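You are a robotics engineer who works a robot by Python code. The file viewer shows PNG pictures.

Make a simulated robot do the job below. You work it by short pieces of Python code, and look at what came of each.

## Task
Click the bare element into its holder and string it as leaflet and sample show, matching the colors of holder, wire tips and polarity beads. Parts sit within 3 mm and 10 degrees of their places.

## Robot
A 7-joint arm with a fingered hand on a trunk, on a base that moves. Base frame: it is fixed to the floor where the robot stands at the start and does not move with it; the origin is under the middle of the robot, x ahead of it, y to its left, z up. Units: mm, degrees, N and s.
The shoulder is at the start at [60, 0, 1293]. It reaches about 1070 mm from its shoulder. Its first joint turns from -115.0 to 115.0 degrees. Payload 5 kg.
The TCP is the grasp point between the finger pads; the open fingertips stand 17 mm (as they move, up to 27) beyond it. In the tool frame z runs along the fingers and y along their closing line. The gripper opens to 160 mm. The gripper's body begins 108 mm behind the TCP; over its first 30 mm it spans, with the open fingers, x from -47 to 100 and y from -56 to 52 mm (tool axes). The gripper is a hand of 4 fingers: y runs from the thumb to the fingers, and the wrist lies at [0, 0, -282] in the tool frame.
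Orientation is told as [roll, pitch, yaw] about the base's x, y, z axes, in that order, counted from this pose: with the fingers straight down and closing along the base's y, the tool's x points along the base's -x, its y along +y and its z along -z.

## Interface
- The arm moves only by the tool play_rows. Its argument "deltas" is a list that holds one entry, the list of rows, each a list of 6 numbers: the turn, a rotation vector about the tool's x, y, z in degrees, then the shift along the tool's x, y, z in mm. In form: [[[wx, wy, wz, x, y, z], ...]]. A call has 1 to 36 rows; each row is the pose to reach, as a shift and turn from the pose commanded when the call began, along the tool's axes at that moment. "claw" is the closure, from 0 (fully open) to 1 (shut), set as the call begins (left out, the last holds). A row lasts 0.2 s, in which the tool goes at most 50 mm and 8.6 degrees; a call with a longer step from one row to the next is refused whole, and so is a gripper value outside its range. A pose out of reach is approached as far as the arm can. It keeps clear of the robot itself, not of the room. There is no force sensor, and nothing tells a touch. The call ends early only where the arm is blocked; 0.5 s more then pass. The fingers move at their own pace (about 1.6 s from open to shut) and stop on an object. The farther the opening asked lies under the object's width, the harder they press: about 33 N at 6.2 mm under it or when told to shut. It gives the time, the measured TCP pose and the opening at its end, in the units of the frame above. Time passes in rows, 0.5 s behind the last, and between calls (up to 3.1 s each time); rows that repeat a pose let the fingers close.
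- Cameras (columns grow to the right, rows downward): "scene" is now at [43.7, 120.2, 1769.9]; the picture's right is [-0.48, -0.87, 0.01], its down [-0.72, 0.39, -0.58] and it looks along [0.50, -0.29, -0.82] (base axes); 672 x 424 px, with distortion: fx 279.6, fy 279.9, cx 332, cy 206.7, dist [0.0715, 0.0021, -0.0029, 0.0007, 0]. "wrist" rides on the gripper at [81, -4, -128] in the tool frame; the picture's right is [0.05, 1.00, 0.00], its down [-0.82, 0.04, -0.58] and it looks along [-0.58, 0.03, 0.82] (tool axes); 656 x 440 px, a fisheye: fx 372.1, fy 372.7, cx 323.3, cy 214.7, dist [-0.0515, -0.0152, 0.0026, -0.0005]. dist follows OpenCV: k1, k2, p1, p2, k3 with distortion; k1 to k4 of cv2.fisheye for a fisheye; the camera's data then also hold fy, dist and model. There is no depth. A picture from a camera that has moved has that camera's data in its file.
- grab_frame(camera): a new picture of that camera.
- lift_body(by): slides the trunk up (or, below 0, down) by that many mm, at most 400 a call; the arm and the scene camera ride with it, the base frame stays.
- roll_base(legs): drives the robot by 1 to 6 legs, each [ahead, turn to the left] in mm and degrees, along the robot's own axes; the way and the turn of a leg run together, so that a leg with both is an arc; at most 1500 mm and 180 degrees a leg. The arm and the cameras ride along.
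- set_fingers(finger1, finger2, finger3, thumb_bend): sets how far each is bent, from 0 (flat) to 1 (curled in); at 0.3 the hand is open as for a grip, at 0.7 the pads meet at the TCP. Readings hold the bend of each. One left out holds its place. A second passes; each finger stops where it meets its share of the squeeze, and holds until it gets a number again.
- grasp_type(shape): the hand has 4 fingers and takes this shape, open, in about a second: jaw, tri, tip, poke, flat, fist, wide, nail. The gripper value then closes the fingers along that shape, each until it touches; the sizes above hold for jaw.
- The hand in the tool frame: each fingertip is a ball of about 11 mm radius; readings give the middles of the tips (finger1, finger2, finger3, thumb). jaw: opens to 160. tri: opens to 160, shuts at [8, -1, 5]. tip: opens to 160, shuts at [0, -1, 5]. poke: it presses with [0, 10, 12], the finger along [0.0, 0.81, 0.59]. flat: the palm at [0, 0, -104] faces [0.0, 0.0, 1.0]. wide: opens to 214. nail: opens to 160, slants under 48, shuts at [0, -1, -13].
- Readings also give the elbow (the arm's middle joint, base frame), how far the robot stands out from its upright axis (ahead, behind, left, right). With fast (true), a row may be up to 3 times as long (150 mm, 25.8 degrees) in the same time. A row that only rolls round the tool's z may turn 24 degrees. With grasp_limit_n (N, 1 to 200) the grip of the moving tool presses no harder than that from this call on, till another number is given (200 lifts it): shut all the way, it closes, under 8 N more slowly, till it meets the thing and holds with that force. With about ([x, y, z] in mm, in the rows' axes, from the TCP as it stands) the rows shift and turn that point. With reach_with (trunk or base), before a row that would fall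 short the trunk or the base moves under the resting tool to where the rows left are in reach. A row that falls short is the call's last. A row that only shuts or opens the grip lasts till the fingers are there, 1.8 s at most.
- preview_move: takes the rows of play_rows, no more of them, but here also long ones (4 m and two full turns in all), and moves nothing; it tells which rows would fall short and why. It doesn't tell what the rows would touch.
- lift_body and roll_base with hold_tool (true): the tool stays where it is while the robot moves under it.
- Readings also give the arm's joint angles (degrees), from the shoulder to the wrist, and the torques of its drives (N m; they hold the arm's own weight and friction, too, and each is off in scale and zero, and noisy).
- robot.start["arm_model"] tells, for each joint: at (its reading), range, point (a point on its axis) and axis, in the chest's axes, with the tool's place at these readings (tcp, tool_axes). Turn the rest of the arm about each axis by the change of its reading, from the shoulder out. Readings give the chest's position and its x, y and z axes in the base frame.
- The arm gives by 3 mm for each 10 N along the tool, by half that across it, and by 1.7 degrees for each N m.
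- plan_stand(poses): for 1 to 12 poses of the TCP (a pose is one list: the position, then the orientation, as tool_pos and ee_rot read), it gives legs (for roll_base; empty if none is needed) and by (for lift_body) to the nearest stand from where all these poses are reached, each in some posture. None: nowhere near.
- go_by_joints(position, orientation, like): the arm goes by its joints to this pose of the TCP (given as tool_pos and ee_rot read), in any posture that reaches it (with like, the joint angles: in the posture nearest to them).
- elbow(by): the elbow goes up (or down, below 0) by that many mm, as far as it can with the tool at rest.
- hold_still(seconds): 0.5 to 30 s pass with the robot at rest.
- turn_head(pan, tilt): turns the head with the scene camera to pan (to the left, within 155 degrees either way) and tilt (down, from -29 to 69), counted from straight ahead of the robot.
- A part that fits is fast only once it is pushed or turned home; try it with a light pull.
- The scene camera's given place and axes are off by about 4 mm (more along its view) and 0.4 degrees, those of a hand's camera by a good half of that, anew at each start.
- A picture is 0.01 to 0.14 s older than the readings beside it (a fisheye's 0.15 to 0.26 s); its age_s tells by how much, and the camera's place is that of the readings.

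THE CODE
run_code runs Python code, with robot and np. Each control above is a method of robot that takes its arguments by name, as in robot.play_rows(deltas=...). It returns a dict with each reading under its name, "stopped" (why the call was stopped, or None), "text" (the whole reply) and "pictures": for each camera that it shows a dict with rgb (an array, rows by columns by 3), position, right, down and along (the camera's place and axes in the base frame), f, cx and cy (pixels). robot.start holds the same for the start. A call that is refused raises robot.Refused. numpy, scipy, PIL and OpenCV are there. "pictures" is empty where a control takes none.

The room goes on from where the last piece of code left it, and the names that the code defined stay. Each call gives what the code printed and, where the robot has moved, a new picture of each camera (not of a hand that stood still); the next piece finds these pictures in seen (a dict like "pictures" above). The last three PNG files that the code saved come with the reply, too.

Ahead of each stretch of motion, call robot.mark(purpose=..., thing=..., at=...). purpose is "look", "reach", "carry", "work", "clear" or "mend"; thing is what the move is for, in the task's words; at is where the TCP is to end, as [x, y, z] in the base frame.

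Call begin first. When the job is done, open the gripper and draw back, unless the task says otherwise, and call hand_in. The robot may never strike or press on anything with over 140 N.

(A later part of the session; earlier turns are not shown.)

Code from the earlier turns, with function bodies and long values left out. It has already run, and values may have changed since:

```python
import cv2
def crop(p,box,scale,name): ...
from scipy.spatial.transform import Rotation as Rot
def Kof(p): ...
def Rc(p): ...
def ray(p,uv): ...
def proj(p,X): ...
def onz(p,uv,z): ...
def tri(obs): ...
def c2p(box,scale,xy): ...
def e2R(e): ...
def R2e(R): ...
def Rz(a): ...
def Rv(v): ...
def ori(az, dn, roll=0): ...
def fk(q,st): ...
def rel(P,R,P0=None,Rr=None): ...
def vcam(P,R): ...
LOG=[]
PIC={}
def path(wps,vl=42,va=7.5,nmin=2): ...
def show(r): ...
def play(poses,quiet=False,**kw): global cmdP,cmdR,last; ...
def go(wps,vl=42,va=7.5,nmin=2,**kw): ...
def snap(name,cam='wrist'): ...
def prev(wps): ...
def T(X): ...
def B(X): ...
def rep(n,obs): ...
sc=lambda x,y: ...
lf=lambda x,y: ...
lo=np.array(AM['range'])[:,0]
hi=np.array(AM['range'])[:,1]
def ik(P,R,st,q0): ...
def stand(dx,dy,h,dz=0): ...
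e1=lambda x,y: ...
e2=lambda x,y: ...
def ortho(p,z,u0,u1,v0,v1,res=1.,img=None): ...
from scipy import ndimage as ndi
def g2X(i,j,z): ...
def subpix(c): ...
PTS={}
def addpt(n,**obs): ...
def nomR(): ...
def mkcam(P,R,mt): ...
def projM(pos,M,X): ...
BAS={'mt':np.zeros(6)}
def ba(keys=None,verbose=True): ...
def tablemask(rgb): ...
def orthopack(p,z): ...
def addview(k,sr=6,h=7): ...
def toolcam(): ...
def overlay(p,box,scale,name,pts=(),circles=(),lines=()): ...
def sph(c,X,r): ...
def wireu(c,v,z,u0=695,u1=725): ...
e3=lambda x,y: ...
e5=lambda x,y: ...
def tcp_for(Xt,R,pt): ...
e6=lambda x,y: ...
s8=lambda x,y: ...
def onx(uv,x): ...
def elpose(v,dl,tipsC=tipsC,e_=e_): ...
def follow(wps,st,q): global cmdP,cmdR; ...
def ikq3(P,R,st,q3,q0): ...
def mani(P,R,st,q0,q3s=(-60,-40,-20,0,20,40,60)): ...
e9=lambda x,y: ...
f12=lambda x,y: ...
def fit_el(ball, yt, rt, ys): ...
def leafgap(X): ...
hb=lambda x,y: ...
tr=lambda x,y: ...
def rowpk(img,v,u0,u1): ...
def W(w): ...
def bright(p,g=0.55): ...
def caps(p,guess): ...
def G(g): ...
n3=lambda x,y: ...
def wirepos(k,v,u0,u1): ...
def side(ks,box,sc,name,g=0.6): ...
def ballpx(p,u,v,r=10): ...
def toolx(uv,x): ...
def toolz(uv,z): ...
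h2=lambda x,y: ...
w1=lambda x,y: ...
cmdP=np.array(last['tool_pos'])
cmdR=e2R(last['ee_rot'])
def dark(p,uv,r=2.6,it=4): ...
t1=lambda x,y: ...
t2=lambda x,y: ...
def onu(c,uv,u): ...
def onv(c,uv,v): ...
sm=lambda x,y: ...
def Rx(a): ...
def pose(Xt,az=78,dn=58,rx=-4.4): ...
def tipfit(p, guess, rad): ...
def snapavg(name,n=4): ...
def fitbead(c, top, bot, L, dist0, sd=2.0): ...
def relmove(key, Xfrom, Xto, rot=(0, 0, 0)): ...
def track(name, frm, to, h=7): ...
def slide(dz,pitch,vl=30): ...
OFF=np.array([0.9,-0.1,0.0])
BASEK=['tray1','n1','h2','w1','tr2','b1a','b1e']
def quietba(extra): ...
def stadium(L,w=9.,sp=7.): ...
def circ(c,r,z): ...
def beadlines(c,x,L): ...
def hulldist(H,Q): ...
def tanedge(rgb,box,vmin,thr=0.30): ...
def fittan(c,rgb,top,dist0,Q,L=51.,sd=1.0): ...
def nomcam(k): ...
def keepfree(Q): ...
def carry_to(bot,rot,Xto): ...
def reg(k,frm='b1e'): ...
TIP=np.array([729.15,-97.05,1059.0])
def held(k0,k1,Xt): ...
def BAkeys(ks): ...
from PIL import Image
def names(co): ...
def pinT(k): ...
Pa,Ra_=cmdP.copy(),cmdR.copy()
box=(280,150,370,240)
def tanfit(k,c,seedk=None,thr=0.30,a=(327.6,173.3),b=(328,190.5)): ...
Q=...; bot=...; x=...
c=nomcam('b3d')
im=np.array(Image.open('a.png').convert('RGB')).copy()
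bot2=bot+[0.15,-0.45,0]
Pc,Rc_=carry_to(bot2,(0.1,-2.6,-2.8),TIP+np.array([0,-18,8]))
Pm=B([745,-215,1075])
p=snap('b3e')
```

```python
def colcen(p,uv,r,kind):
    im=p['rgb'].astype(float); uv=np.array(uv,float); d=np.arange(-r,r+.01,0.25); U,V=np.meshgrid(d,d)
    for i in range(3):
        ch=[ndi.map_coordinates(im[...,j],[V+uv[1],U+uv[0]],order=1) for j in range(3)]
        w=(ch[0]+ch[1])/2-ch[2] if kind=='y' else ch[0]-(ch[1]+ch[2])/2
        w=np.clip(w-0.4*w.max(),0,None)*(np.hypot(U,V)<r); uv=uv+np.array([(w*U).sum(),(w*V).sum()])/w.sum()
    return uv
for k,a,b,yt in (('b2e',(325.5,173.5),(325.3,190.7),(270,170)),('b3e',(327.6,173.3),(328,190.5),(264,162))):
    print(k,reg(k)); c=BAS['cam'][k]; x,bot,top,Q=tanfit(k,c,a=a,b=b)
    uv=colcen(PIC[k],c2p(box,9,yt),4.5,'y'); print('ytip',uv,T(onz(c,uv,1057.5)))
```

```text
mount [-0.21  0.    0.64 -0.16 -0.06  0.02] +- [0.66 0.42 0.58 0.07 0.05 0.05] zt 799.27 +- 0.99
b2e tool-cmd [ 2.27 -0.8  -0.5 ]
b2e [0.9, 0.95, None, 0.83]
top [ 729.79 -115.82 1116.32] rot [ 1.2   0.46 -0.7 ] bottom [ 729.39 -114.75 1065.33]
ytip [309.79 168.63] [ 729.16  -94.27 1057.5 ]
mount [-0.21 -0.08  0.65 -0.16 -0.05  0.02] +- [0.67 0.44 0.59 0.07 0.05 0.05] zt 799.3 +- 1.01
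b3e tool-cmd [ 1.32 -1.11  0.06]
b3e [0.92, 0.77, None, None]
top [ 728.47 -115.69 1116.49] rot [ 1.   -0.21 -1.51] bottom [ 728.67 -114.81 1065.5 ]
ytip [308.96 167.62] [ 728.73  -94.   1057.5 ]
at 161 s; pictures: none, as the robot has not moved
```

```python
for k,a,b,yt in (('b2e',(325.5,173.5),(325.3,190.7),(270,170)),('b2f',(325.5,173.5),(325.3,190.7),None),('b2g',(325.5,173.5),(325.3,190.7),None),('b3e',(327.6,173.3),(328,190.5),(264,162))):
    print(k,'nominal'); c=nomcam(k); x,bot,top,Q=tanfit(k,c,a=a,b=b)
    if yt: uv=colcen(PIC[k],c2p(box,9,yt),4.5,'y'); print('ytip',uv,T(onz(c,uv,1057.5)))
for k in ['b2f']:
    quietba([k]); x,bot,top,Q=tanfit(k,BAS['cam'][k],a=(325.5,173.5),b=(325.3,190.7))
```

```text
b2e nominal
top [ 727.32 -115.48 1116.82] rot [ 1.35  0.38 -0.94] bottom [ 727.   -114.28 1065.84]
ytip [309.79 168.63] [ 726.92  -93.63 1057.5 ]
b2f nominal
top [ 726.56  -96.77 1114.97] rot [ 0.28  0.41 -1.36] bottom [ 726.2   -96.52 1063.97]
b2g nominal
top [ 726.46  -97.11 1099.75] rot [ 0.62  0.02 -1.99] bottom [ 726.45  -96.56 1048.76]
b3e nominal
top [ 726.97 -114.88 1116.43] rot [ 0.99  0.09 -1.46] bottom [ 726.9  -114.   1065.44]
ytip [308.96 167.62] [ 726.89  -93.21 1057.5 ]
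mount [-0.19 -0.15  0.65 -0.16 -0.06  0.01] +- [0.65 0.42 0.58 0.07 0.05 0.05] zt 799.23 +- 0.98
b2f tool-cmd [ 2.86 -0.56  1.86]
top [ 729.4   -96.75 1116.85] rot [ 0.4   0.17 -1.39] bottom [ 729.25  -96.39 1065.85]
at 161 s; pictures: none, as the robot has not moved
```

```python
def nommove(Xfrom,Xto,rot=(0,0,0)):
    D=Rv(B(np.array(rot,float))); return B(np.array(Xto,float))+D@(cmdP-B(np.array(Xfrom,float))),D@cmdR
Pn,Rn=nommove([726.9,-114.0,1065.44],[726.35,-96.45,1063.0],(-0.6,0,-0.5))
robot.mark(purpose="carry",thing="second tan bead",at=[float(x) for x in Pn])
go([(Pn,Rn)],vl=9)
p=snap('b3f'); crop(p,box,9,'a.png'); crop(PIC['b2f'],box,9,'b.png')
k='b3f'; print(reg(k)); x,bot,top,Q=tanfit(k,BAS['cam'][k]); x,bot,top,Q=tanfit(k,nomcam(k))
```

```text
t 162.8 stop None pos [690.1, -248.9, 1108.8] rot [8.2, 42.7, -102.8] w 5.9 q [-48.3, 49.0, -71.4, 126.2, -60.0, -114.2, 142.1]
  cmd [ 687.83 -249.98 1109.18] [   7.97   42.51 -102.87] err [ 2.27  1.08 -0.38] roterr [ 0.15 -0.21 -0.09]
  tips [[29.5, 112.4, -6.1], [-0.2, 13.2, 6.1], [-29.7, 113.1, -6.1], [0.5, -15.9, 4.3]] bend [0.13, 0.69, 0.13, 0.68] tq [3.13, -14.99, -6.9, -5.08, 0.42, -0.99, -0.2]
mount [-0.22 -0.14  0.66 -0.17 -0.06  0.03] +- [0.67 0.44 0.59 0.07 0.05 0.05] zt 799.22 +- 0.99
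b3f tool-cmd [2.92 0.16 0.16]
[0.91, 0.92, None, 0.85]
top [ 728.87  -96.03 1114.01] rot [-0.31  0.04 -2.92] bottom [ 728.83  -96.3  1063.01]
top [ 726.04  -96.78 1113.84] rot [-0.39  0.16 -2.75] bottom [ 725.89  -97.12 1062.84]
at 163 s; pictures: scene, wrist, a.png, b.png
```

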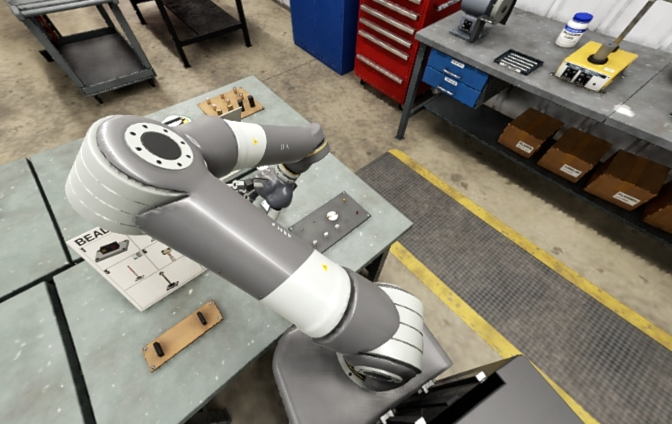

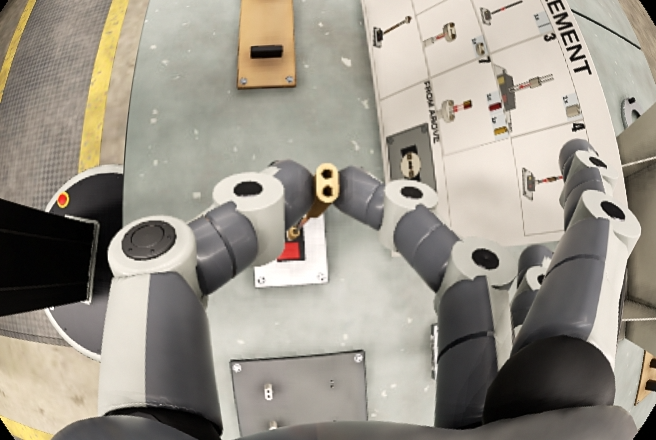

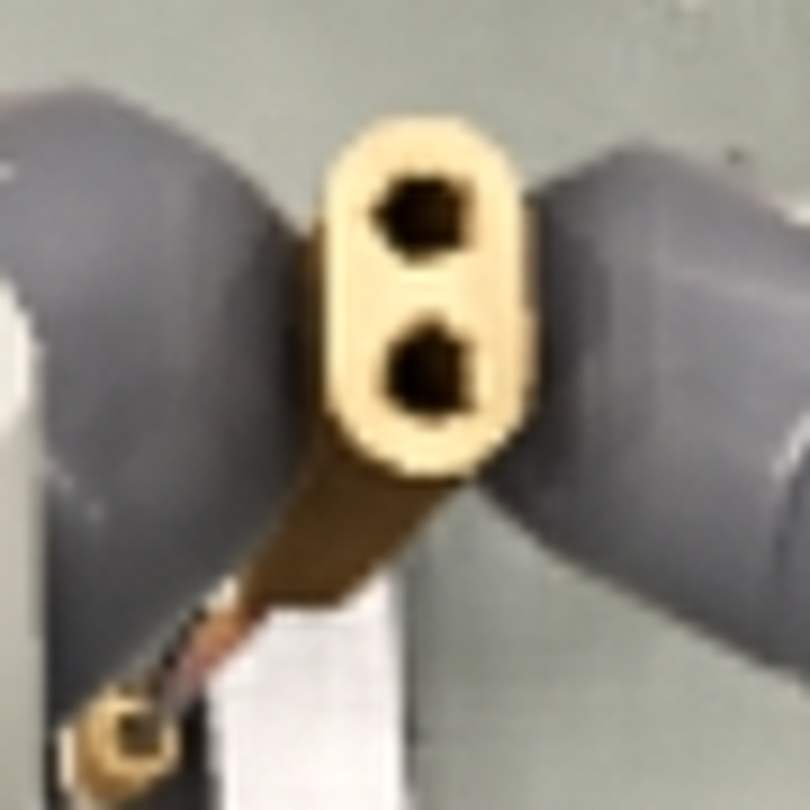

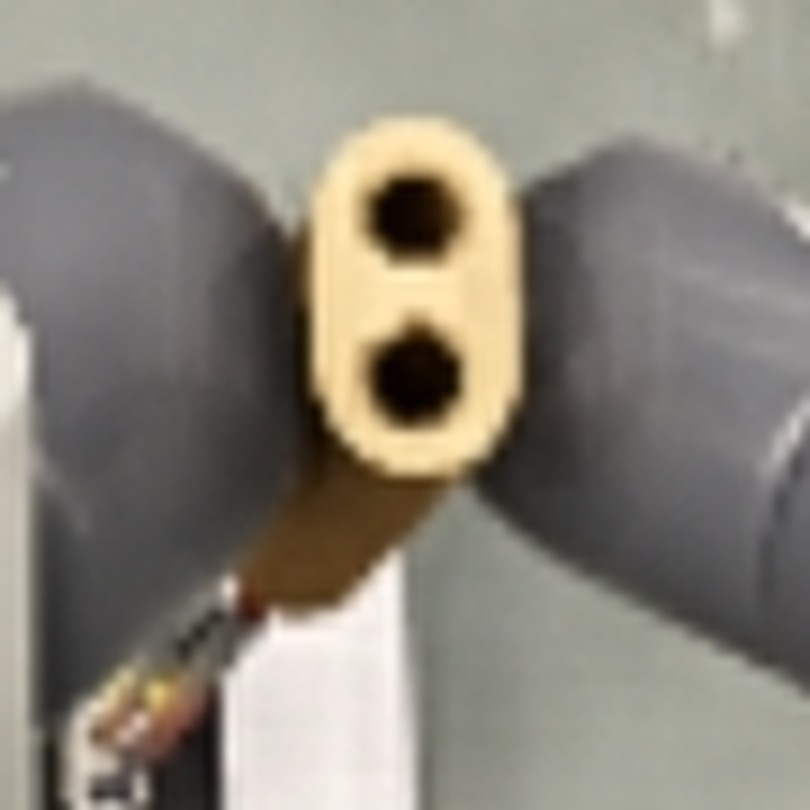

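```python
Pa,Ra_=cmdP.copy(),cmdR.copy(); dv=B([0.35,-0.2,0])
robot.mark(purpose="work",thing="second tan bead",at=[float(x) for x in Pa+dv+[0,0,-13]])
play([(Pa+dv+[0,0,-d],Ra_) for d in (1,3.5,6.5,10,13)])
p=snap('b3g'); crop(p,box,9,'a.png')
k='b3g'; x,bot,top,Q=tanfit(k,nomcam(k)); print(top)
```

```text
t 164.1 stop None pos [690.3, -248.9, 1095.3] rot [8.2, 42.7, -102.8] w 5.9 q [-47.2, 50.3, -69.7, 126.3, -59.1, -113.6, 140.5]
  cmd [ 688.13 -250.25 1096.18] [   7.97   42.51 -102.87] err [ 2.17  1.35 -0.88] roterr [ 0.15 -0.21 -0.09]
  tips [[29.5, 112.4, -6.1], [-0.2, 13.2, 6.1], [-29.7, 113.1, -6.1], [0.5, -15.9, 4.3]] bend [0.13, 0.69, 0.13, 0.68] tq [2.44, -16.54, -6.37, -5.37, 0.54, -1.25, -0.13]
top [ 726.38  -96.97 1100.88] rot [ 0.25 -0.66 -2.54] bottom [ 726.97  -96.75 1049.88]
[array([326.36, 173.51]), array([326.91, 190.97])]
at 164 s; pictures: scene, wrist, a.png
```

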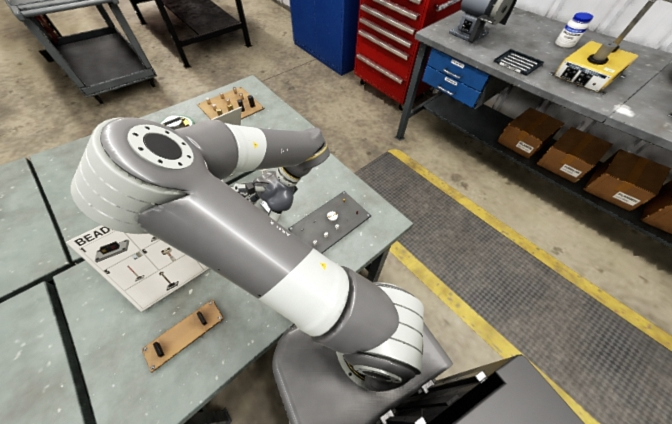

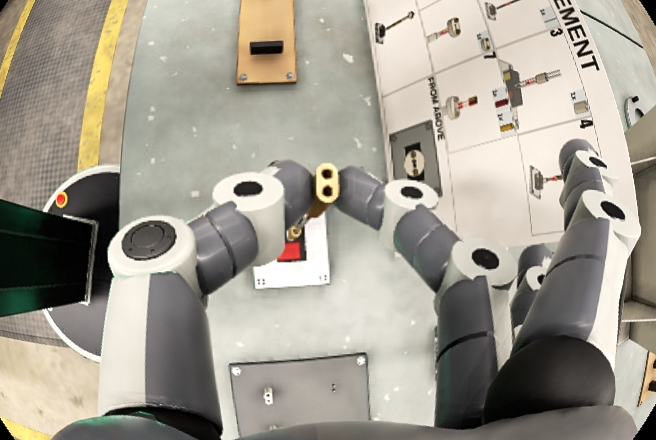

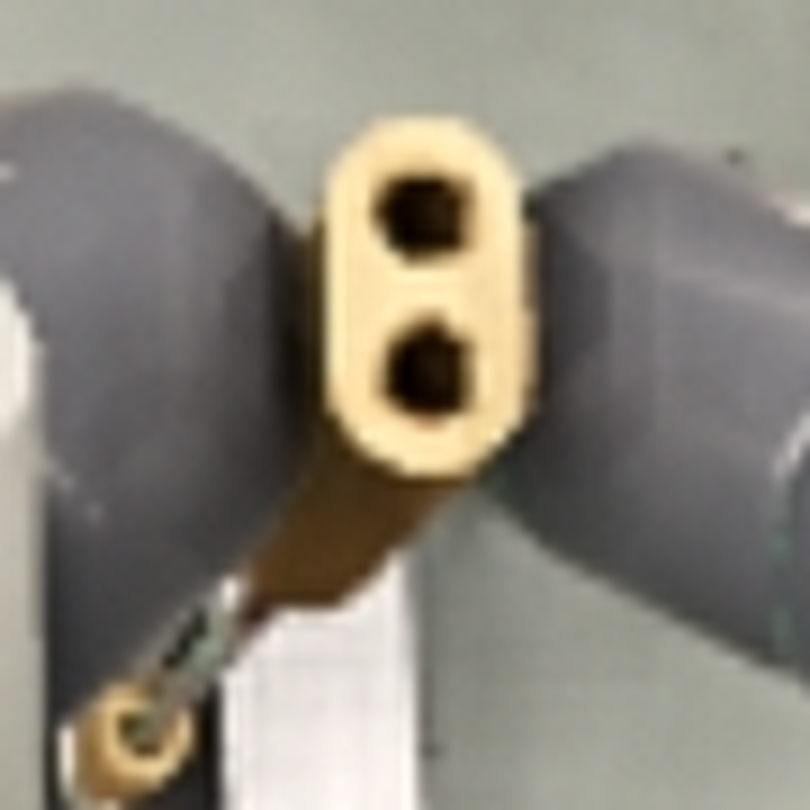

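```python
Pa,Ra_=cmdP.copy(),cmdR.copy()
robot.mark(purpose="work",thing="second tan bead",at=[float(x) for x in Pa+[0,0,-130]])
play([(Pa+[0,0,-d],Ra_) for d in (6,17,32,50,72,94,113,125,130)])
p=snap('b3h'); crop(p,(230,100,430,300),4,'a.png')
```

```text
t 166.3 stop None pos [689.8, -249.2, 966.5] rot [8.2, 42.7, -102.8] w 6.1 q [-39.2, 65.1, -55.9, 123.3, -47.3, -110.7, 129.2]
  cmd [ 688.13 -250.25  966.18] [   7.97   42.51 -102.87] err [1.67 1.05 0.32] roterr [ 0.15 -0.21 -0.09]
  tips [[29.5, 112.4, -6.1], [-0.2, 13.2, 6.1], [-29.7, 113.1, -6.1], [-1.4, -15.1, 3.4]] bend [0.13, 0.69, 0.12, 0.68] tq [1.67, -19.07, -7.61, -1.75, 0.25, -1.25, -0.15]
at 166 s; pictures: scene, wrist, a.png
```

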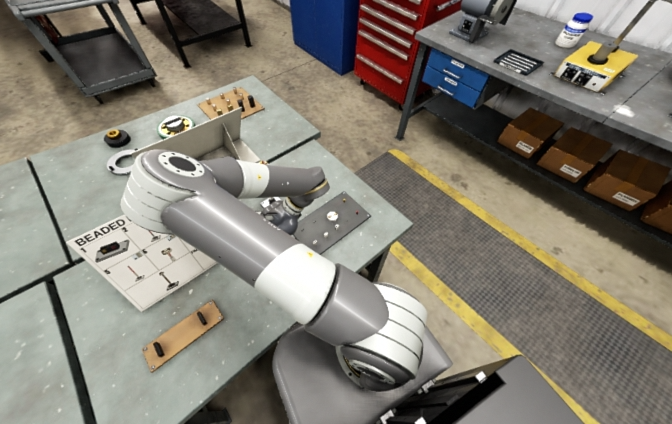

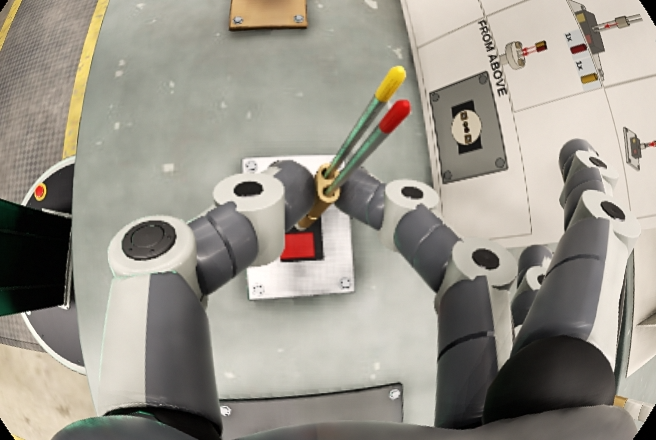

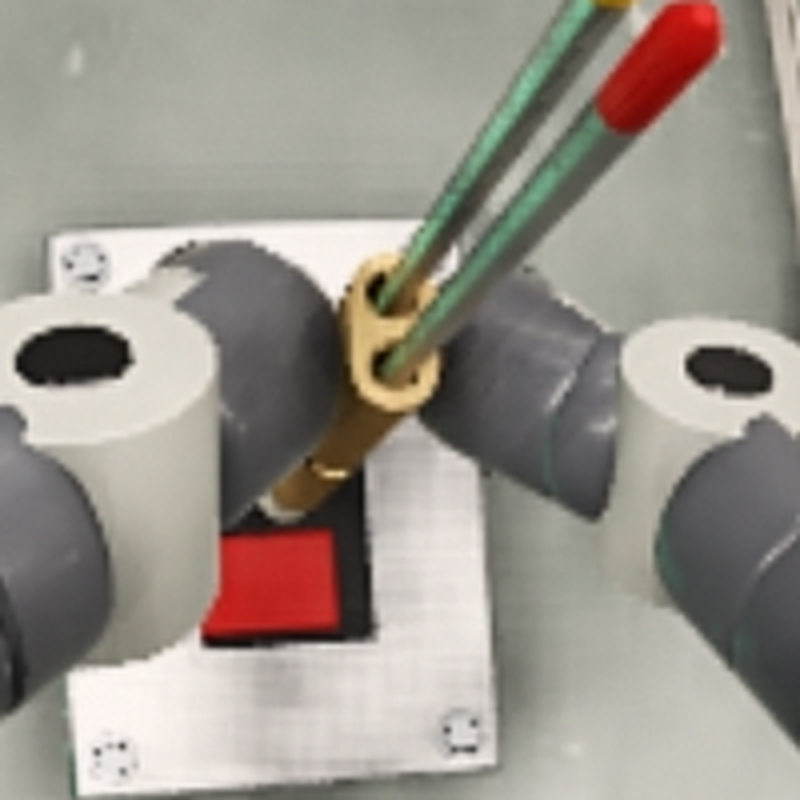

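```python
print(lo,hi)
for dn in (52,56,60,64):
    Pq,Rq=pose([687.7,-286.6,820.3],78,dn)
    print(dn,[T(Pq+OFF+Rq@np.array(v)).round(1) for v in ([-30.5,112.5,-5.5],[-30.2,125,-14.3],[30,112.5,-5.5])])
Pq,Rq=pose([687.7,-286.6,820.3],78,60)
for X in ([687.7,-286.6,820.3],[687.3,-341.7,820.3],[686.7,-396.5,820.3],[729,-97,1078],[729,-97,985],[686,-507,818],[772,-513,818]):
    Pq,Rq=pose(X,78,60); r=robot.preview_move(deltas=[[[float(v) for v in rel(Pq,Rq)]]]); print(X,r['text'][:300].replace('\n',' | '))
```

```text
[-112.  -18. -147.    2. -164. -164. -172.] [112. 155. 147. 147. 164. 164. 172.]
52 [array([ 799.7, -322.4,  816.5]), array([ 811.5, -328.1,  824.4]), array([ 799.7, -274.7,  853.8])]
56 [array([ 799.7, -322.5,  819. ]), array([ 811.5, -327.7,  827.3]), array([ 799.7, -272.4,  852.9])]
60 [array([ 799.7, -322.5,  821.5]), array([ 811.5, -327.1,  830.1]), array([ 799.7, -270.1,  851.8])]
64 [array([ 799.7, -322.4,  824. ]), array([ 811.5, -326.4,  832.9]), array([ 799.7, -268. ,  850.6])]
[687.7, -286.6, 820.3] every row is in reach | fingertips at the last pose, as now bent (base frame): [[727.0, -430.0, 853.0], [627.0, -426.0, 820.0], [717.0, -481.0, 823.0], [600.0, -420.0, 820.0]]
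[687.3, -341.7, 820.3] every row is in reach | fingertips at the last pose, as now bent (base frame): [[715.0, -484.0, 853.0], [616.0, -480.0, 820.0], [705.0, -535.0, 823.0], [588.0, -474.0, 820.0]]
[686.7, -396.5, 820.3] every row is in reach | fingertips at the last pose, as now bent (base frame): [[704.0, -538.0, 853.0], [604.0, -533.0, 820.0], [693.0, -589.0, 823.0], [576.0, -527.0, 820.0]]
[729, -97, 1078] every row is in reach | fingertips at the last pose, as now bent (base frame): [[807.0, -253.0, 1110.0], [707.0, -249.0, 1078.0], [796.0, -304.0, 1080.0], [679.0, -243.0, 1078.0]]
[729, -97, 985] every row is in reach | fingertips at the last pose, as now bent (base frame): [[807.0, -253.0, 1017.0], [707.0, -249.0, 985.0], [796.0, -304.0, 987.0], [679.0, -243.0, 985.0]]
[686, -507, 818] every row is in reach | fingertips at the last pose, as now bent (base frame): [[680.0, -646.0, 850.0], [580.0, -641.0, 818.0], [669.0, -697.0, 820.0], [552.0, -635.0, 818.0]]
[772, -513, 818] every row is in reach | fingertips at the last pose, as now bent (base frame): [[763.0, -669.0, 850.0], [663.0, -665.0, 818.0], [752.0, -720.0, 820.0], [635.0, -659.0, 818.0]]
at 166 s; pictures: scene, wrist
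```

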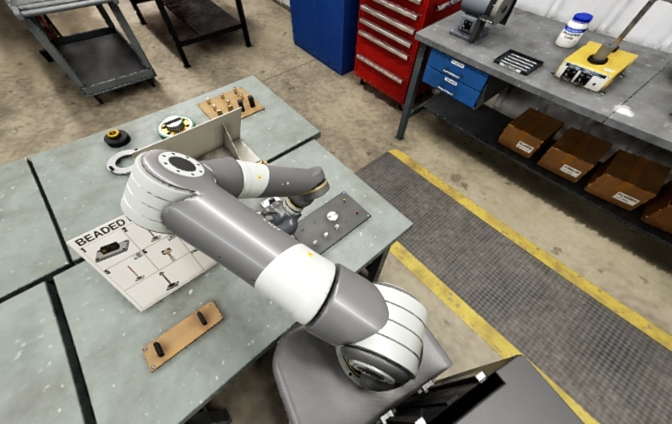

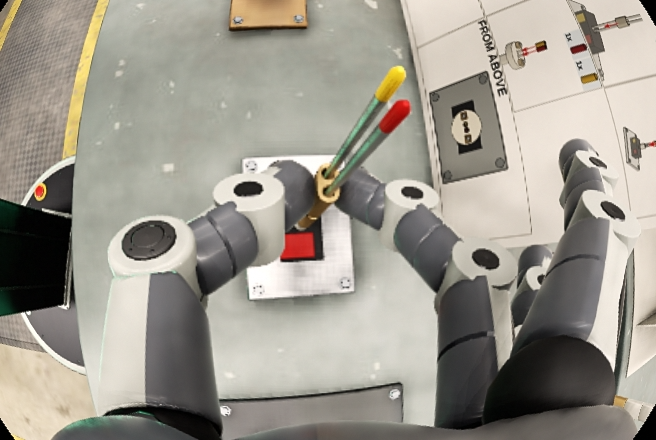

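```python
Pa,Ra_=cmdP.copy(),cmdR.copy(); Pw=Pa+B([0,-52,6])
robot.mark(purpose="clear",thing="second tan bead",at=[float(x) for x in Pw])
play([(Pa,Ra_),(Pa+B([0,-1,0]),Ra_),(Pa+B([0,-9,1]),Ra_),(Pa+B([0,-27,3]),Ra_),(Pw,Ra_)],claw=W(22),quiet=True)
p=snap('b3i'); crop(p,(230,0,430,230),4,'b.png')
Pp,Rp=pose([687.0,-286.6,848],78,60)
robot.mark(purpose="reach",thing="second white bead",at=[float(x) for x in Pp])
go([(Pp+B([6,30,30]),ori(78,57)@Rx(-4.4)),(Pp,Rp)])
p=snapavg('b4a'); crop(p,(260,130,400,270),6,'a.png')
```

```text
t 170.5 stop None pos [612.8, -425.8, 851.0] rot [4.5, 30.1, -101.8] w 20.3 q [-22.6, 85.5, -59.5, 108.7, -47.4, -109.7, 118.0]
  cmd [ 611.2  -425.53  852.27] [   4.4   30.  -102. ] err [ 1.6  -0.27 -1.27] roterr [ 0.08 -0.11  0.15]
  tips [[30.4, 123.6, -15.5], [-0.1, 20.3, 7.0], [-29.5, 124.8, -14.8], [0.5, -23.8, 4.2]] bend [0.02, 0.65, 0.01, 0.65] tq [1.92, -21.54, -9.31, -0.7, -0.09, -1.3, -0.23]
at 170 s; pictures: scene, wrist, b.png, a.png
```

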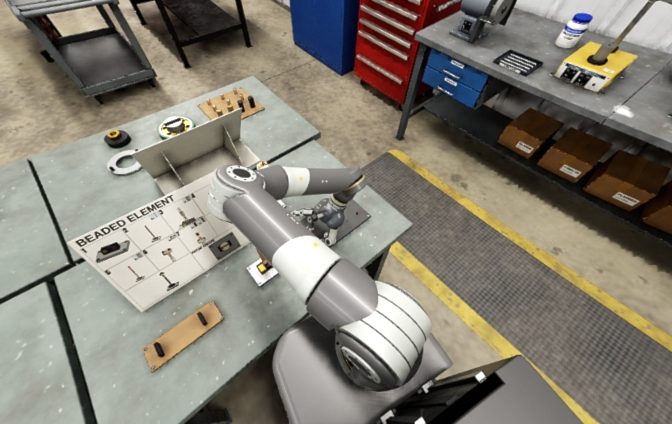

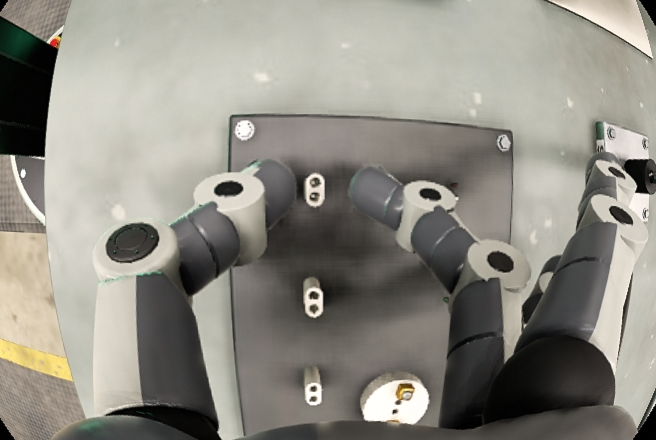

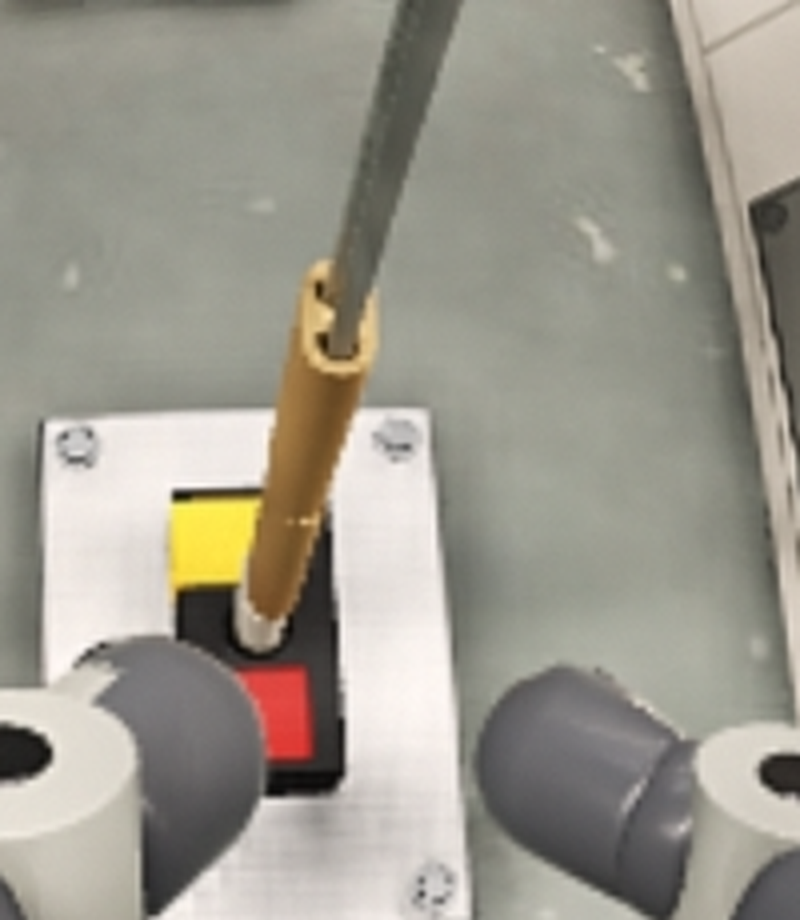

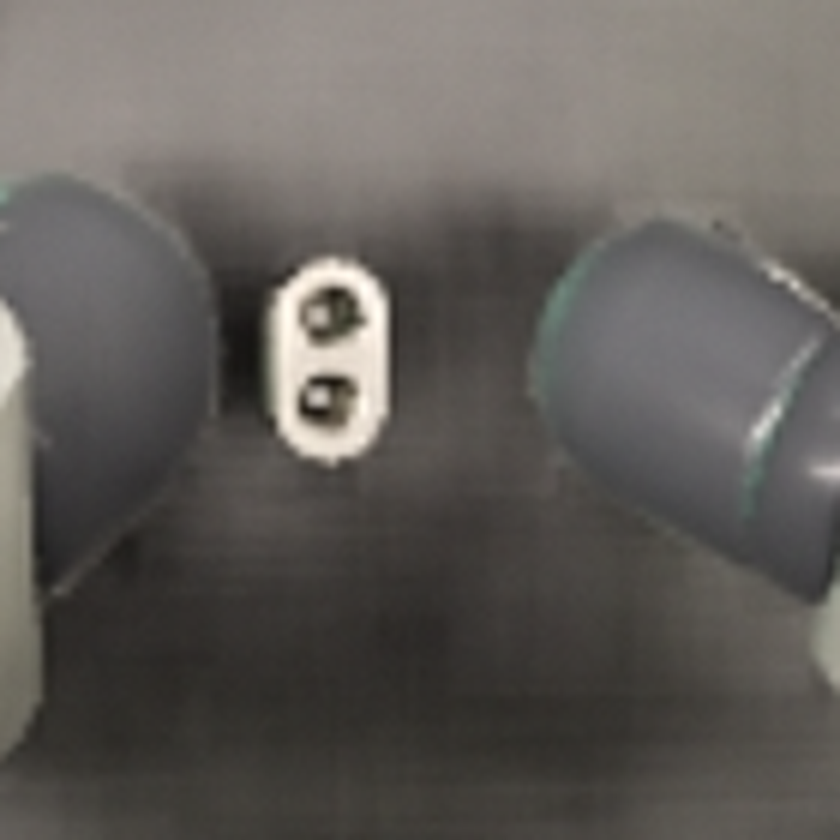

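```python
k='b4a';p=PIC[k]; print(addview(k)); bx=(260,130,400,270)
addpt('w1a',b4a=c2p(bx,6,(331,316))); addpt('w1b',b4a=c2p(bx,6,(328,402)))
BASEK2=BASEK+['b3a']
ba(BASEK2,verbose=False)
c=nomcam(k)
for n in ['w2a','w2b','w3a','w3b']:
    uv=proj(c,BAS['X'][n]); d=dark(p,uv,r=3.8); print(n,uv,d); addpt(n,b4a=d)
print([track(n,'b1e',k) for n in ['tsFL','tsNL']])
ba(BASEK2+[k],verbose=False); print(BAS['tool'][k][0]-p['cmdP'])
for n in ['w1a','w1b','w2a','w2b','w3a','w3b']: print(n,T(BAS['X'][n]),T(onz(BAS['cam'][k],PTS[n][k],826.6)))
print(pinT(k))
crop(p,(280,260,440,430),5,'a.png')
```

```text
38
mount [ 0.08 -0.04  0.68 -0.17 -0.07  0.  ] +- [0.66 0.41 0.58 0.07 0.05 0.05] zt 799.17 +- 0.99
w2a [318.81 294.08] [313.9 295. ]
w2b [318.89 307.6 ] [313.16 308.18]
w3a [317.87 387.95] [313.06 388.39]
w3b [317.79 397.95] [312.88 398.59]
[0.82, 0.9]
mount [ 0.23 -0.02  0.58 -0.18 -0.08 -0.  ] +- [0.62 0.38 0.56 0.06 0.04 0.05] zt 799.17 +- 0.92
[ 2.44 -0.39  0.41]
w1a [ 687.64 -283.16  826.56] [ 687.69 -283.22  826.6 ]
w1b [ 687.59 -290.04  826.01] [ 687.49 -290.    826.6 ]
w2a [ 687.33 -338.31  826.64] [ 687.46 -338.35  826.6 ]
w2b [ 687.22 -345.36  826.54] [ 687.09 -345.34  826.6 ]
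w3a [ 686.81 -393.52  826.72] [ 686.88 -393.59  826.6 ]
w3b [ 686.7  -400.49  826.96] [ 686.74 -400.74  826.6 ]
[ 688.57 -286.55  848.41]
at 170 s; pictures: a.png
```

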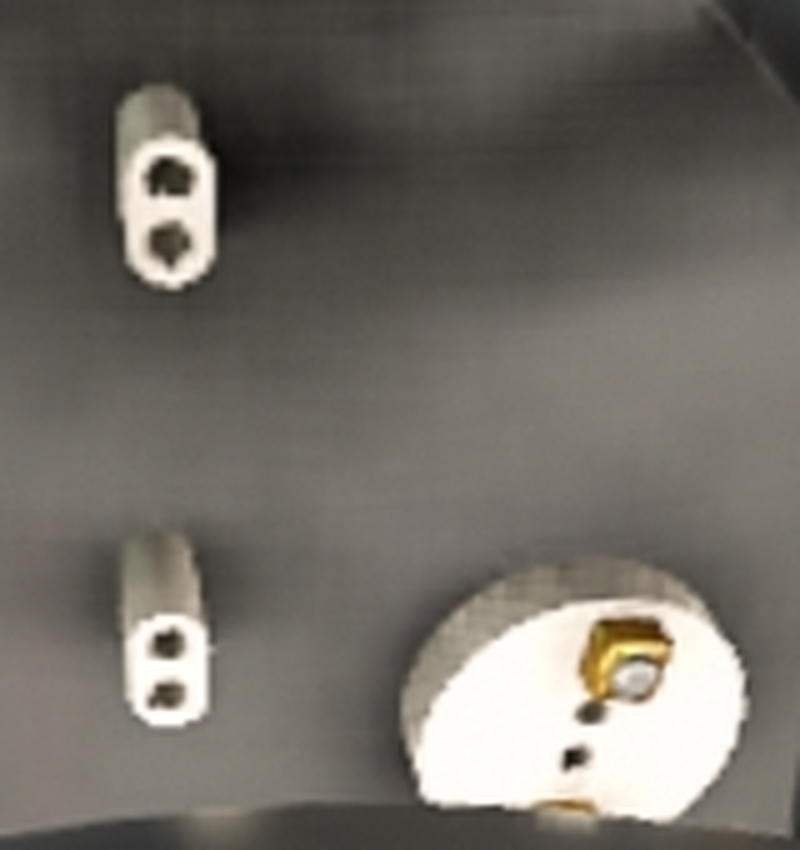

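```python
PIN=np.array([0,0.2,4.9])
Pg,Rg=relmove('b4a',pinT('b4a'),[687.2,-286.6,820.4])
robot.mark(purpose="reach",thing="second white bead",at=[float(x) for x in Pg])
Pa=cmdP.copy()
play([(Pa+(Pg-Pa)*s_,Rg) for s_ in (0.25,0.65,0.92,1.0)])
p=snap('b4b'); crop(p,bx,6,'a.png')
```

```text
t 171.4 stop None pos [610.3, -423.2, 829.1] rot [4.3, 30.3, -102.0] w 20.9 q [-22.2, 88.0, -58.1, 107.1, -45.9, -108.8, 117.5]
  cmd [ 609.08 -425.1   824.2 ] [   4.4   30.  -102. ] err [1.22 1.9  4.9 ] roterr [0.31 0.02 0.05]
  tips [[30.4, 123.6, -15.5], [-0.1, 20.3, 7.0], [-29.5, 124.8, -14.8], [-0.2, -22.2, 3.1]] bend [0.02, 0.65, 0.01, 0.64] tq [3.79, -16.5, -8.44, -0.51, 0.66, 0.92, -0.37]
at 171 s; pictures: scene, wrist, a.png
```

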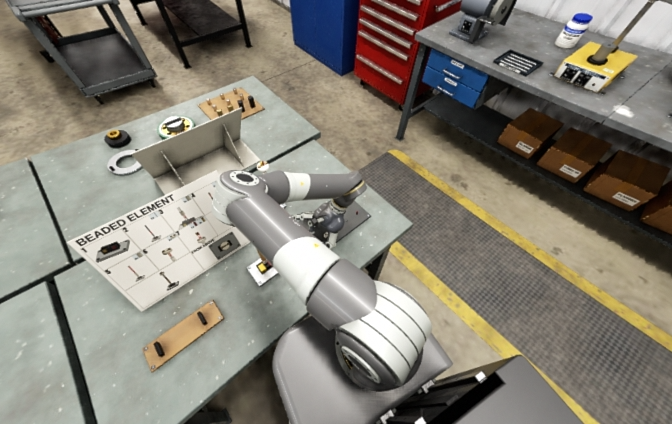

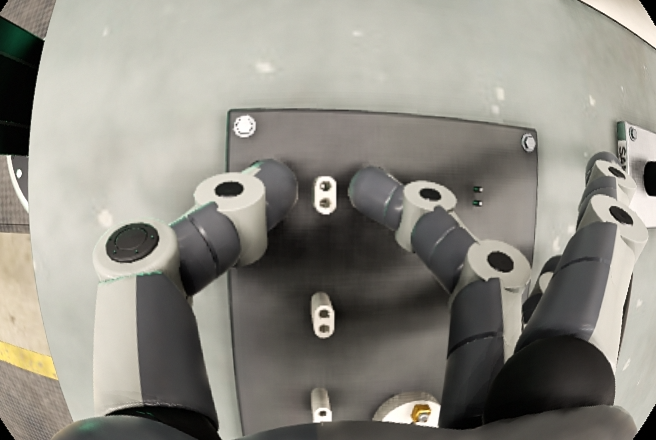

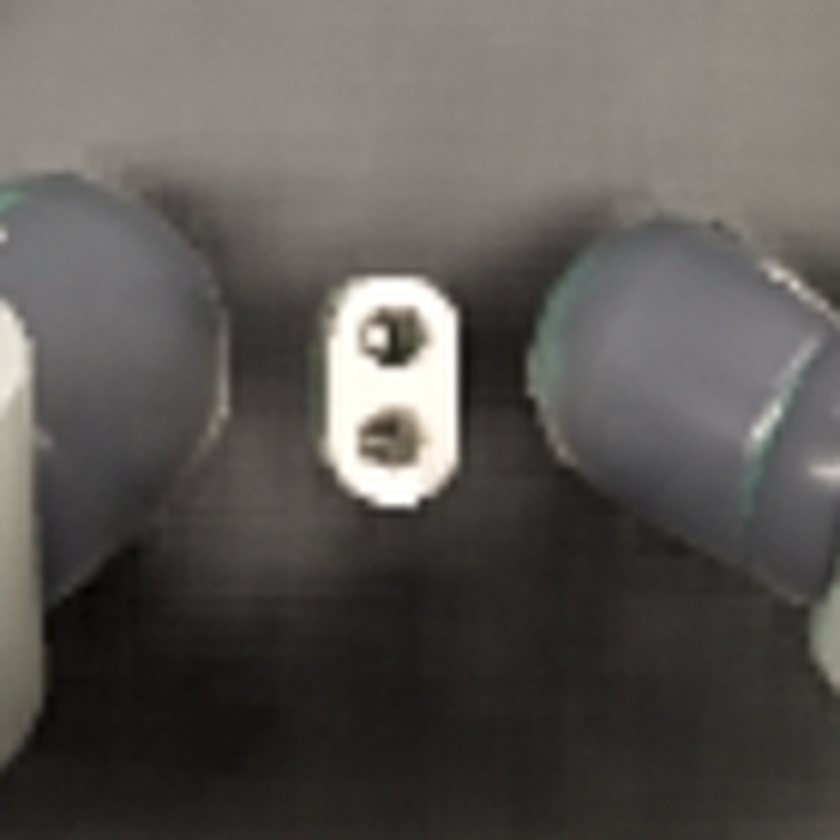

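```python
k='b4b';p=PIC[k]; print(addview(k))
addpt('w1a',b4b=c2p(bx,6,(394,337))); addpt('w1b',b4b=c2p(bx,6,(392,438)))
addpt('w2a',b4b=dark(p,(324,314),r=4)); addpt('w2b',b4b=dark(p,(324,328),r=4)); print(PTS['w2a'][k],PTS['w2b'][k])
print([track(n,'b4a',k) for n in ['tsFL','tsNL']])
ba(BASEK2+['b4a',k],verbose=False); P_,R_=BAS['tool'][k]; print(P_-p['cmdP'],Rot.from_matrix(R_@p['cmdR'].T).as_rotvec(degrees=True))
for n in ['w1a','w1b','w2a','w2b']: print(n,T(BAS['X'][n]),T(onz(BAS['cam'][k],PTS[n][k],826.6)))
print('pin',pinT(k),'thumb',T(P_+R_@np.array([0,-22.5,3.7])),'finger',T(P_+R_@np.array([0,20.5,6.3])))
for r_,P__,R__ in LOG[-60:]:
    if abs(P__[2]-824)<3 or abs(P__[2]-849)<2: print(r_['time_s'],np.array(r_['tool_pos'])-P__,r_['joint torques'],r_['fingertips'][3],r_['grip_width'])
```

```text
30
[323.28 313.29] [322.68 328.08]
[0.9, 0.94]
mount [-0.   -0.06  0.58 -0.2  -0.09  0.  ] +- [0.59 0.37 0.55 0.06 0.04 0.05] zt 798.74 +- 0.87
[2.21 1.38 5.32] [0.2  0.01 0.06]
w1a [ 687.54 -283.15  826.15] [ 687.52 -283.12  826.6 ]
w1b [ 687.49 -290.08  825.69] [ 687.43 -290.05  826.6 ]
w2a [ 687.15 -338.33  826.14] [ 687.04 -338.11  826.6 ]
w2b [ 687.01 -345.41  826.14] [ 686.82 -345.22  826.6 ]
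pin [ 686.6  -284.92  825.31] thumb [ 663.87 -284.67  824.86] finger [ 706.95 -284.98  825.44]
120.7 [-0.52  0.12  3.83] [2.48, -21.48, -6.27, -3.13, 0.58, 0.84, -0.38] [-0.6, -23.2, 3.9] 21.3
122.2 [-2.12 -0.68  3.23] [1.02, -21.32, -5.66, -2.73, 1.28, 1.11, -0.41] [-0.3, -18.8, 3.7] 6.8
123.8 [ 0.58 -0.18  1.73] [3.55, -25.39, -8.43, -3.2, -0.14, -1.33, -0.06] [-0.2, -17.9, 3.4] 5.3
139.3 [ 1.61 -0.4  -0.02] [2.58, -25.15, -8.1, -2.59, 0.17, -1.23, -0.15] [-0.6, -24.7, 3.5] 20.8
140.6 [ 1.71 -0.2   0.18] [2.9, -25.05, -8.77, -2.9, 0.18, -1.44, -0.08] [0.0, -15.5, 4.2] 5.0
155.7 [ 3.59 -0.21  0.04] [3.27, -25.82, -7.75, -2.75, 0.37, -1.27, -0.2] [0.2, -23.2, 4.1] 23.1
157.2 [ 3.39 -0.31  0.04] [2.48, -26.07, -8.03, -3.59, 0.24, -1.38, -0.16] [0.1, -15.0, 3.7] 6.0
171.4 [1.22 1.9  4.9 ] [3.79, -16.5, -8.44, -0.51, 0.66, 0.92, -0.37] [-0.2, -22.2, 3.1] 20.9
at 171 s; pictures: none, as the robot has not moved
```

```python
for k in ['n1','n2','n3','n4','n5','t1','t2','t3','t4','n6','n7','n8','n9','n10','n11','n12','h2','h3','h4','h5','h6','h7','w1','tr2','tr3','b1a','b1b','b1c','b1d']:
    r_=PIC[k]['rd']; print(k,r_.get('shape'),r_.get('grip_width'),r_.get('fingertips'),r_.get('bend'))
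side(['b1b','b1c','b1d','b4b'],(270,140,380,250),4,'a.png',g=1.0)
side(['n1','n2','h5','h7'],(250,140,400,270),3,'b.png',g=0.8)
```

```text
n1 nail 21.3 [[29.3, 125.7, -14.8], [-0.3, 18.0, -12.9], [-30.5, 124.7, -14.5], [0.3, -23.9, -14.8]] [0.01, 0.71, 0.02, 0.55]
n2 nail 21.0 [[29.4, 123.6, -13.8], [-0.7, 20.2, -12.1], [-30.4, 125.2, -14.8], [0.4, -23.7, -13.8]] [0.02, 0.7, 0.01, 0.55]
n3 nail 21.0 [[29.4, 123.6, -13.8], [-0.7, 20.2, -12.1], [-30.4, 125.2, -14.8], [0.4, -23.7, -13.8]] [0.02, 0.7, 0.01, 0.55]
n4 nail 5.9 [[29.4, 115.9, -6.9], [0.5, 11.6, -12.0], [-30.6, 118.0, -9.7], [0.1, -17.4, -13.9]] [0.08, 0.74, 0.08, 0.59]
n5 nail 0.1 [[29.4, 115.9, -6.9], [-0.2, 7.5, -11.4], [-29.9, 115.2, -7.8], [0.3, -11.3, -14.1]] [0.09, 0.75, 0.1, 0.85]
t1 nail 8.2 [[29.5, 124.5, -15.2], [0.1, 15.5, -12.0], [-30.5, 124.8, -15.4], [0.2, -16.6, -14.5]] [0.01, 0.73, 0.01, 0.59]
t2 nail 0.2 [[29.4, 123.4, -13.1], [0.2, 8.0, -11.9], [-29.9, 122.2, -12.8], [-0.7, -10.1, -14.1]] [0.03, 0.75, 0.03, 0.85]
t3 nail 5.2 [[30.6, 121.7, -11.6], [0.5, 13.3, -12.5], [-29.5, 123.6, -14.9], [-0.1, -15.4, -13.5]] [0.03, 0.73, 0.02, 0.86]
t4 nail 3.7 [[29.8, 124.3, -13.9], [0.0, 12.2, -11.9], [-30.1, 124.2, -14.5], [-0.9, -14.4, -15.1]] [0.02, 0.74, 0.02, 0.86]
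n6 nail 5.8 [[29.7, 115.4, -6.1], [0.0, 11.3, -12.7], [-30.2, 116.7, -8.2], [0.2, -13.9, -14.2]] [0.09, 0.75, 0.09, 0.87]
n7 nail 2.4 [[30.2, 109.2, -3.7], [-0.4, 10.0, -13.0], [-30.4, 106.4, -2.0], [-0.1, -15.5, -14.3]] [0.15, 0.75, 0.17, 0.86]
n8 nail 3.0 [[29.6, 125.3, -15.3], [-0.3, 12.3, -13.0], [-30.2, 124.4, -15.1], [-0.1, -15.5, -14.3]] [0.01, 0.74, 0.01, 0.85]
n9 nail 5.0 [[30.0, 118.9, -9.6], [-0.3, 12.4, -12.4], [-29.1, 117.7, -8.7], [-0.1, -15.6, -13.6]] [0.07, 0.74, 0.07, 0.6]
n10 nail 3.4 [[30.1, 110.8, -4.1], [-0.3, 10.5, -12.3], [-29.5, 111.0, -3.6], [0.1, -15.3, -14.2]] [0.14, 0.74, 0.14, 0.86]
n11 nail 3.0 [[30.1, 110.8, -4.1], [-0.3, 10.5, -12.3], [-29.5, 111.0, -3.6], [0.1, -15.3, -14.2]] [0.14, 0.74, 0.14, 0.86]
n12 nail 3.0 [[30.1, 110.8, -4.1], [-0.3, 10.5, -12.3], [-29.5, 111.0, -3.6], [0.1, -15.3, -14.2]] [0.14, 0.74, 0.14, 0.86]
h2 nail 2.7 [[30.1, 110.8, -4.1], [0.2, 10.9, -13.0], [-29.5, 111.0, -3.6], [0.1, -15.3, -14.2]] [0.14, 0.75, 0.14, 0.86]
h3 nail 1.7 [[30.1, 110.8, -4.1], [-0.1, 9.8, -12.3], [-29.5, 111.0, -3.6], [-0.5, -14.2, -14.1]] [0.14, 0.74, 0.14, 0.86]
h4 nail 1.8 [[30.1, 110.8, -4.1], [-0.1, 9.8, -12.3], [-29.5, 111.0, -3.6], [-0.5, -14.2, -14.1]] [0.14, 0.74, 0.14, 0.86]
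h5 nail 1.7 [[30.1, 110.8, -4.1], [-0.1, 9.8, -12.3], [-29.5, 111.0, -3.6], [-0.5, -14.2, -14.1]] [0.14, 0.74, 0.14, 0.86]
h6 nail 1.2 [[30.1, 110.8, -4.1], [-0.1, 9.8, -12.3], [-29.5, 111.0, -3.6], [-0.5, -14.2, -14.1]] [0.14, 0.74, 0.14, 0.86]
h7 nail 1.2 [[30.1, 110.8, -4.1], [-0.1, 9.8, -12.3], [-29.5, 111.0, -3.6], [-0.5, -14.2, -14.1]] [0.14, 0.74, 0.14, 0.86]
w1 nail 30.0 [[30.2, 118.6, -9.7], [-1.0, 26.2, -11.3], [-29.3, 123.8, -15.2], [0.6, -28.7, -14.0]] [0.05, 0.67, 0.01, 0.53]
tr2 tip 38.7 [[30.2, 118.6, -9.7], [-0.4, 26.3, 6.2], [-29.3, 123.8, -15.2], [-0.3, -37.5, 5.0]] [0.05, 0.62, 0.01, 0.58]
tr3 tip 30.9 [[30.1, 122.8, -12.4], [0.6, 24.7, 6.3], [-29.3, 123.8, -15.2], [-0.1, -27.5, 3.1]] [0.02, 0.63, 0.02, 0.62]
b1a tip 22.4 [[30.3, 123.5, -13.9], [0.1, 21.3, 6.7], [-30.4, 125.2, -14.8], [-0.6, -23.8, 4.3]] [0.01, 0.65, 0.01, 0.64]
b1b tip 21.3 [[30.3, 123.5, -13.9], [0.1, 21.3, 6.7], [-30.4, 125.2, -14.8], [-0.6, -23.2, 3.9]] [0.01, 0.65, 0.01, 0.64]
b1c tip 6.8 [[29.9, 119.4, -10.2], [-0.1, 11.2, 6.0], [-29.8, 116.7, -7.8], [-0.3, -18.8, 3.7]] [0.06, 0.7, 0.09, 0.67]
b1d tip 5.3 [[29.8, 112.5, -5.2], [-0.5, 10.3, 7.4], [-29.9, 115.2, -5.7], [-0.2, -17.9, 3.4]] [0.12, 0.7, 0.1, 0.67]
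at 171 s; pictures: a.png, b.png
```

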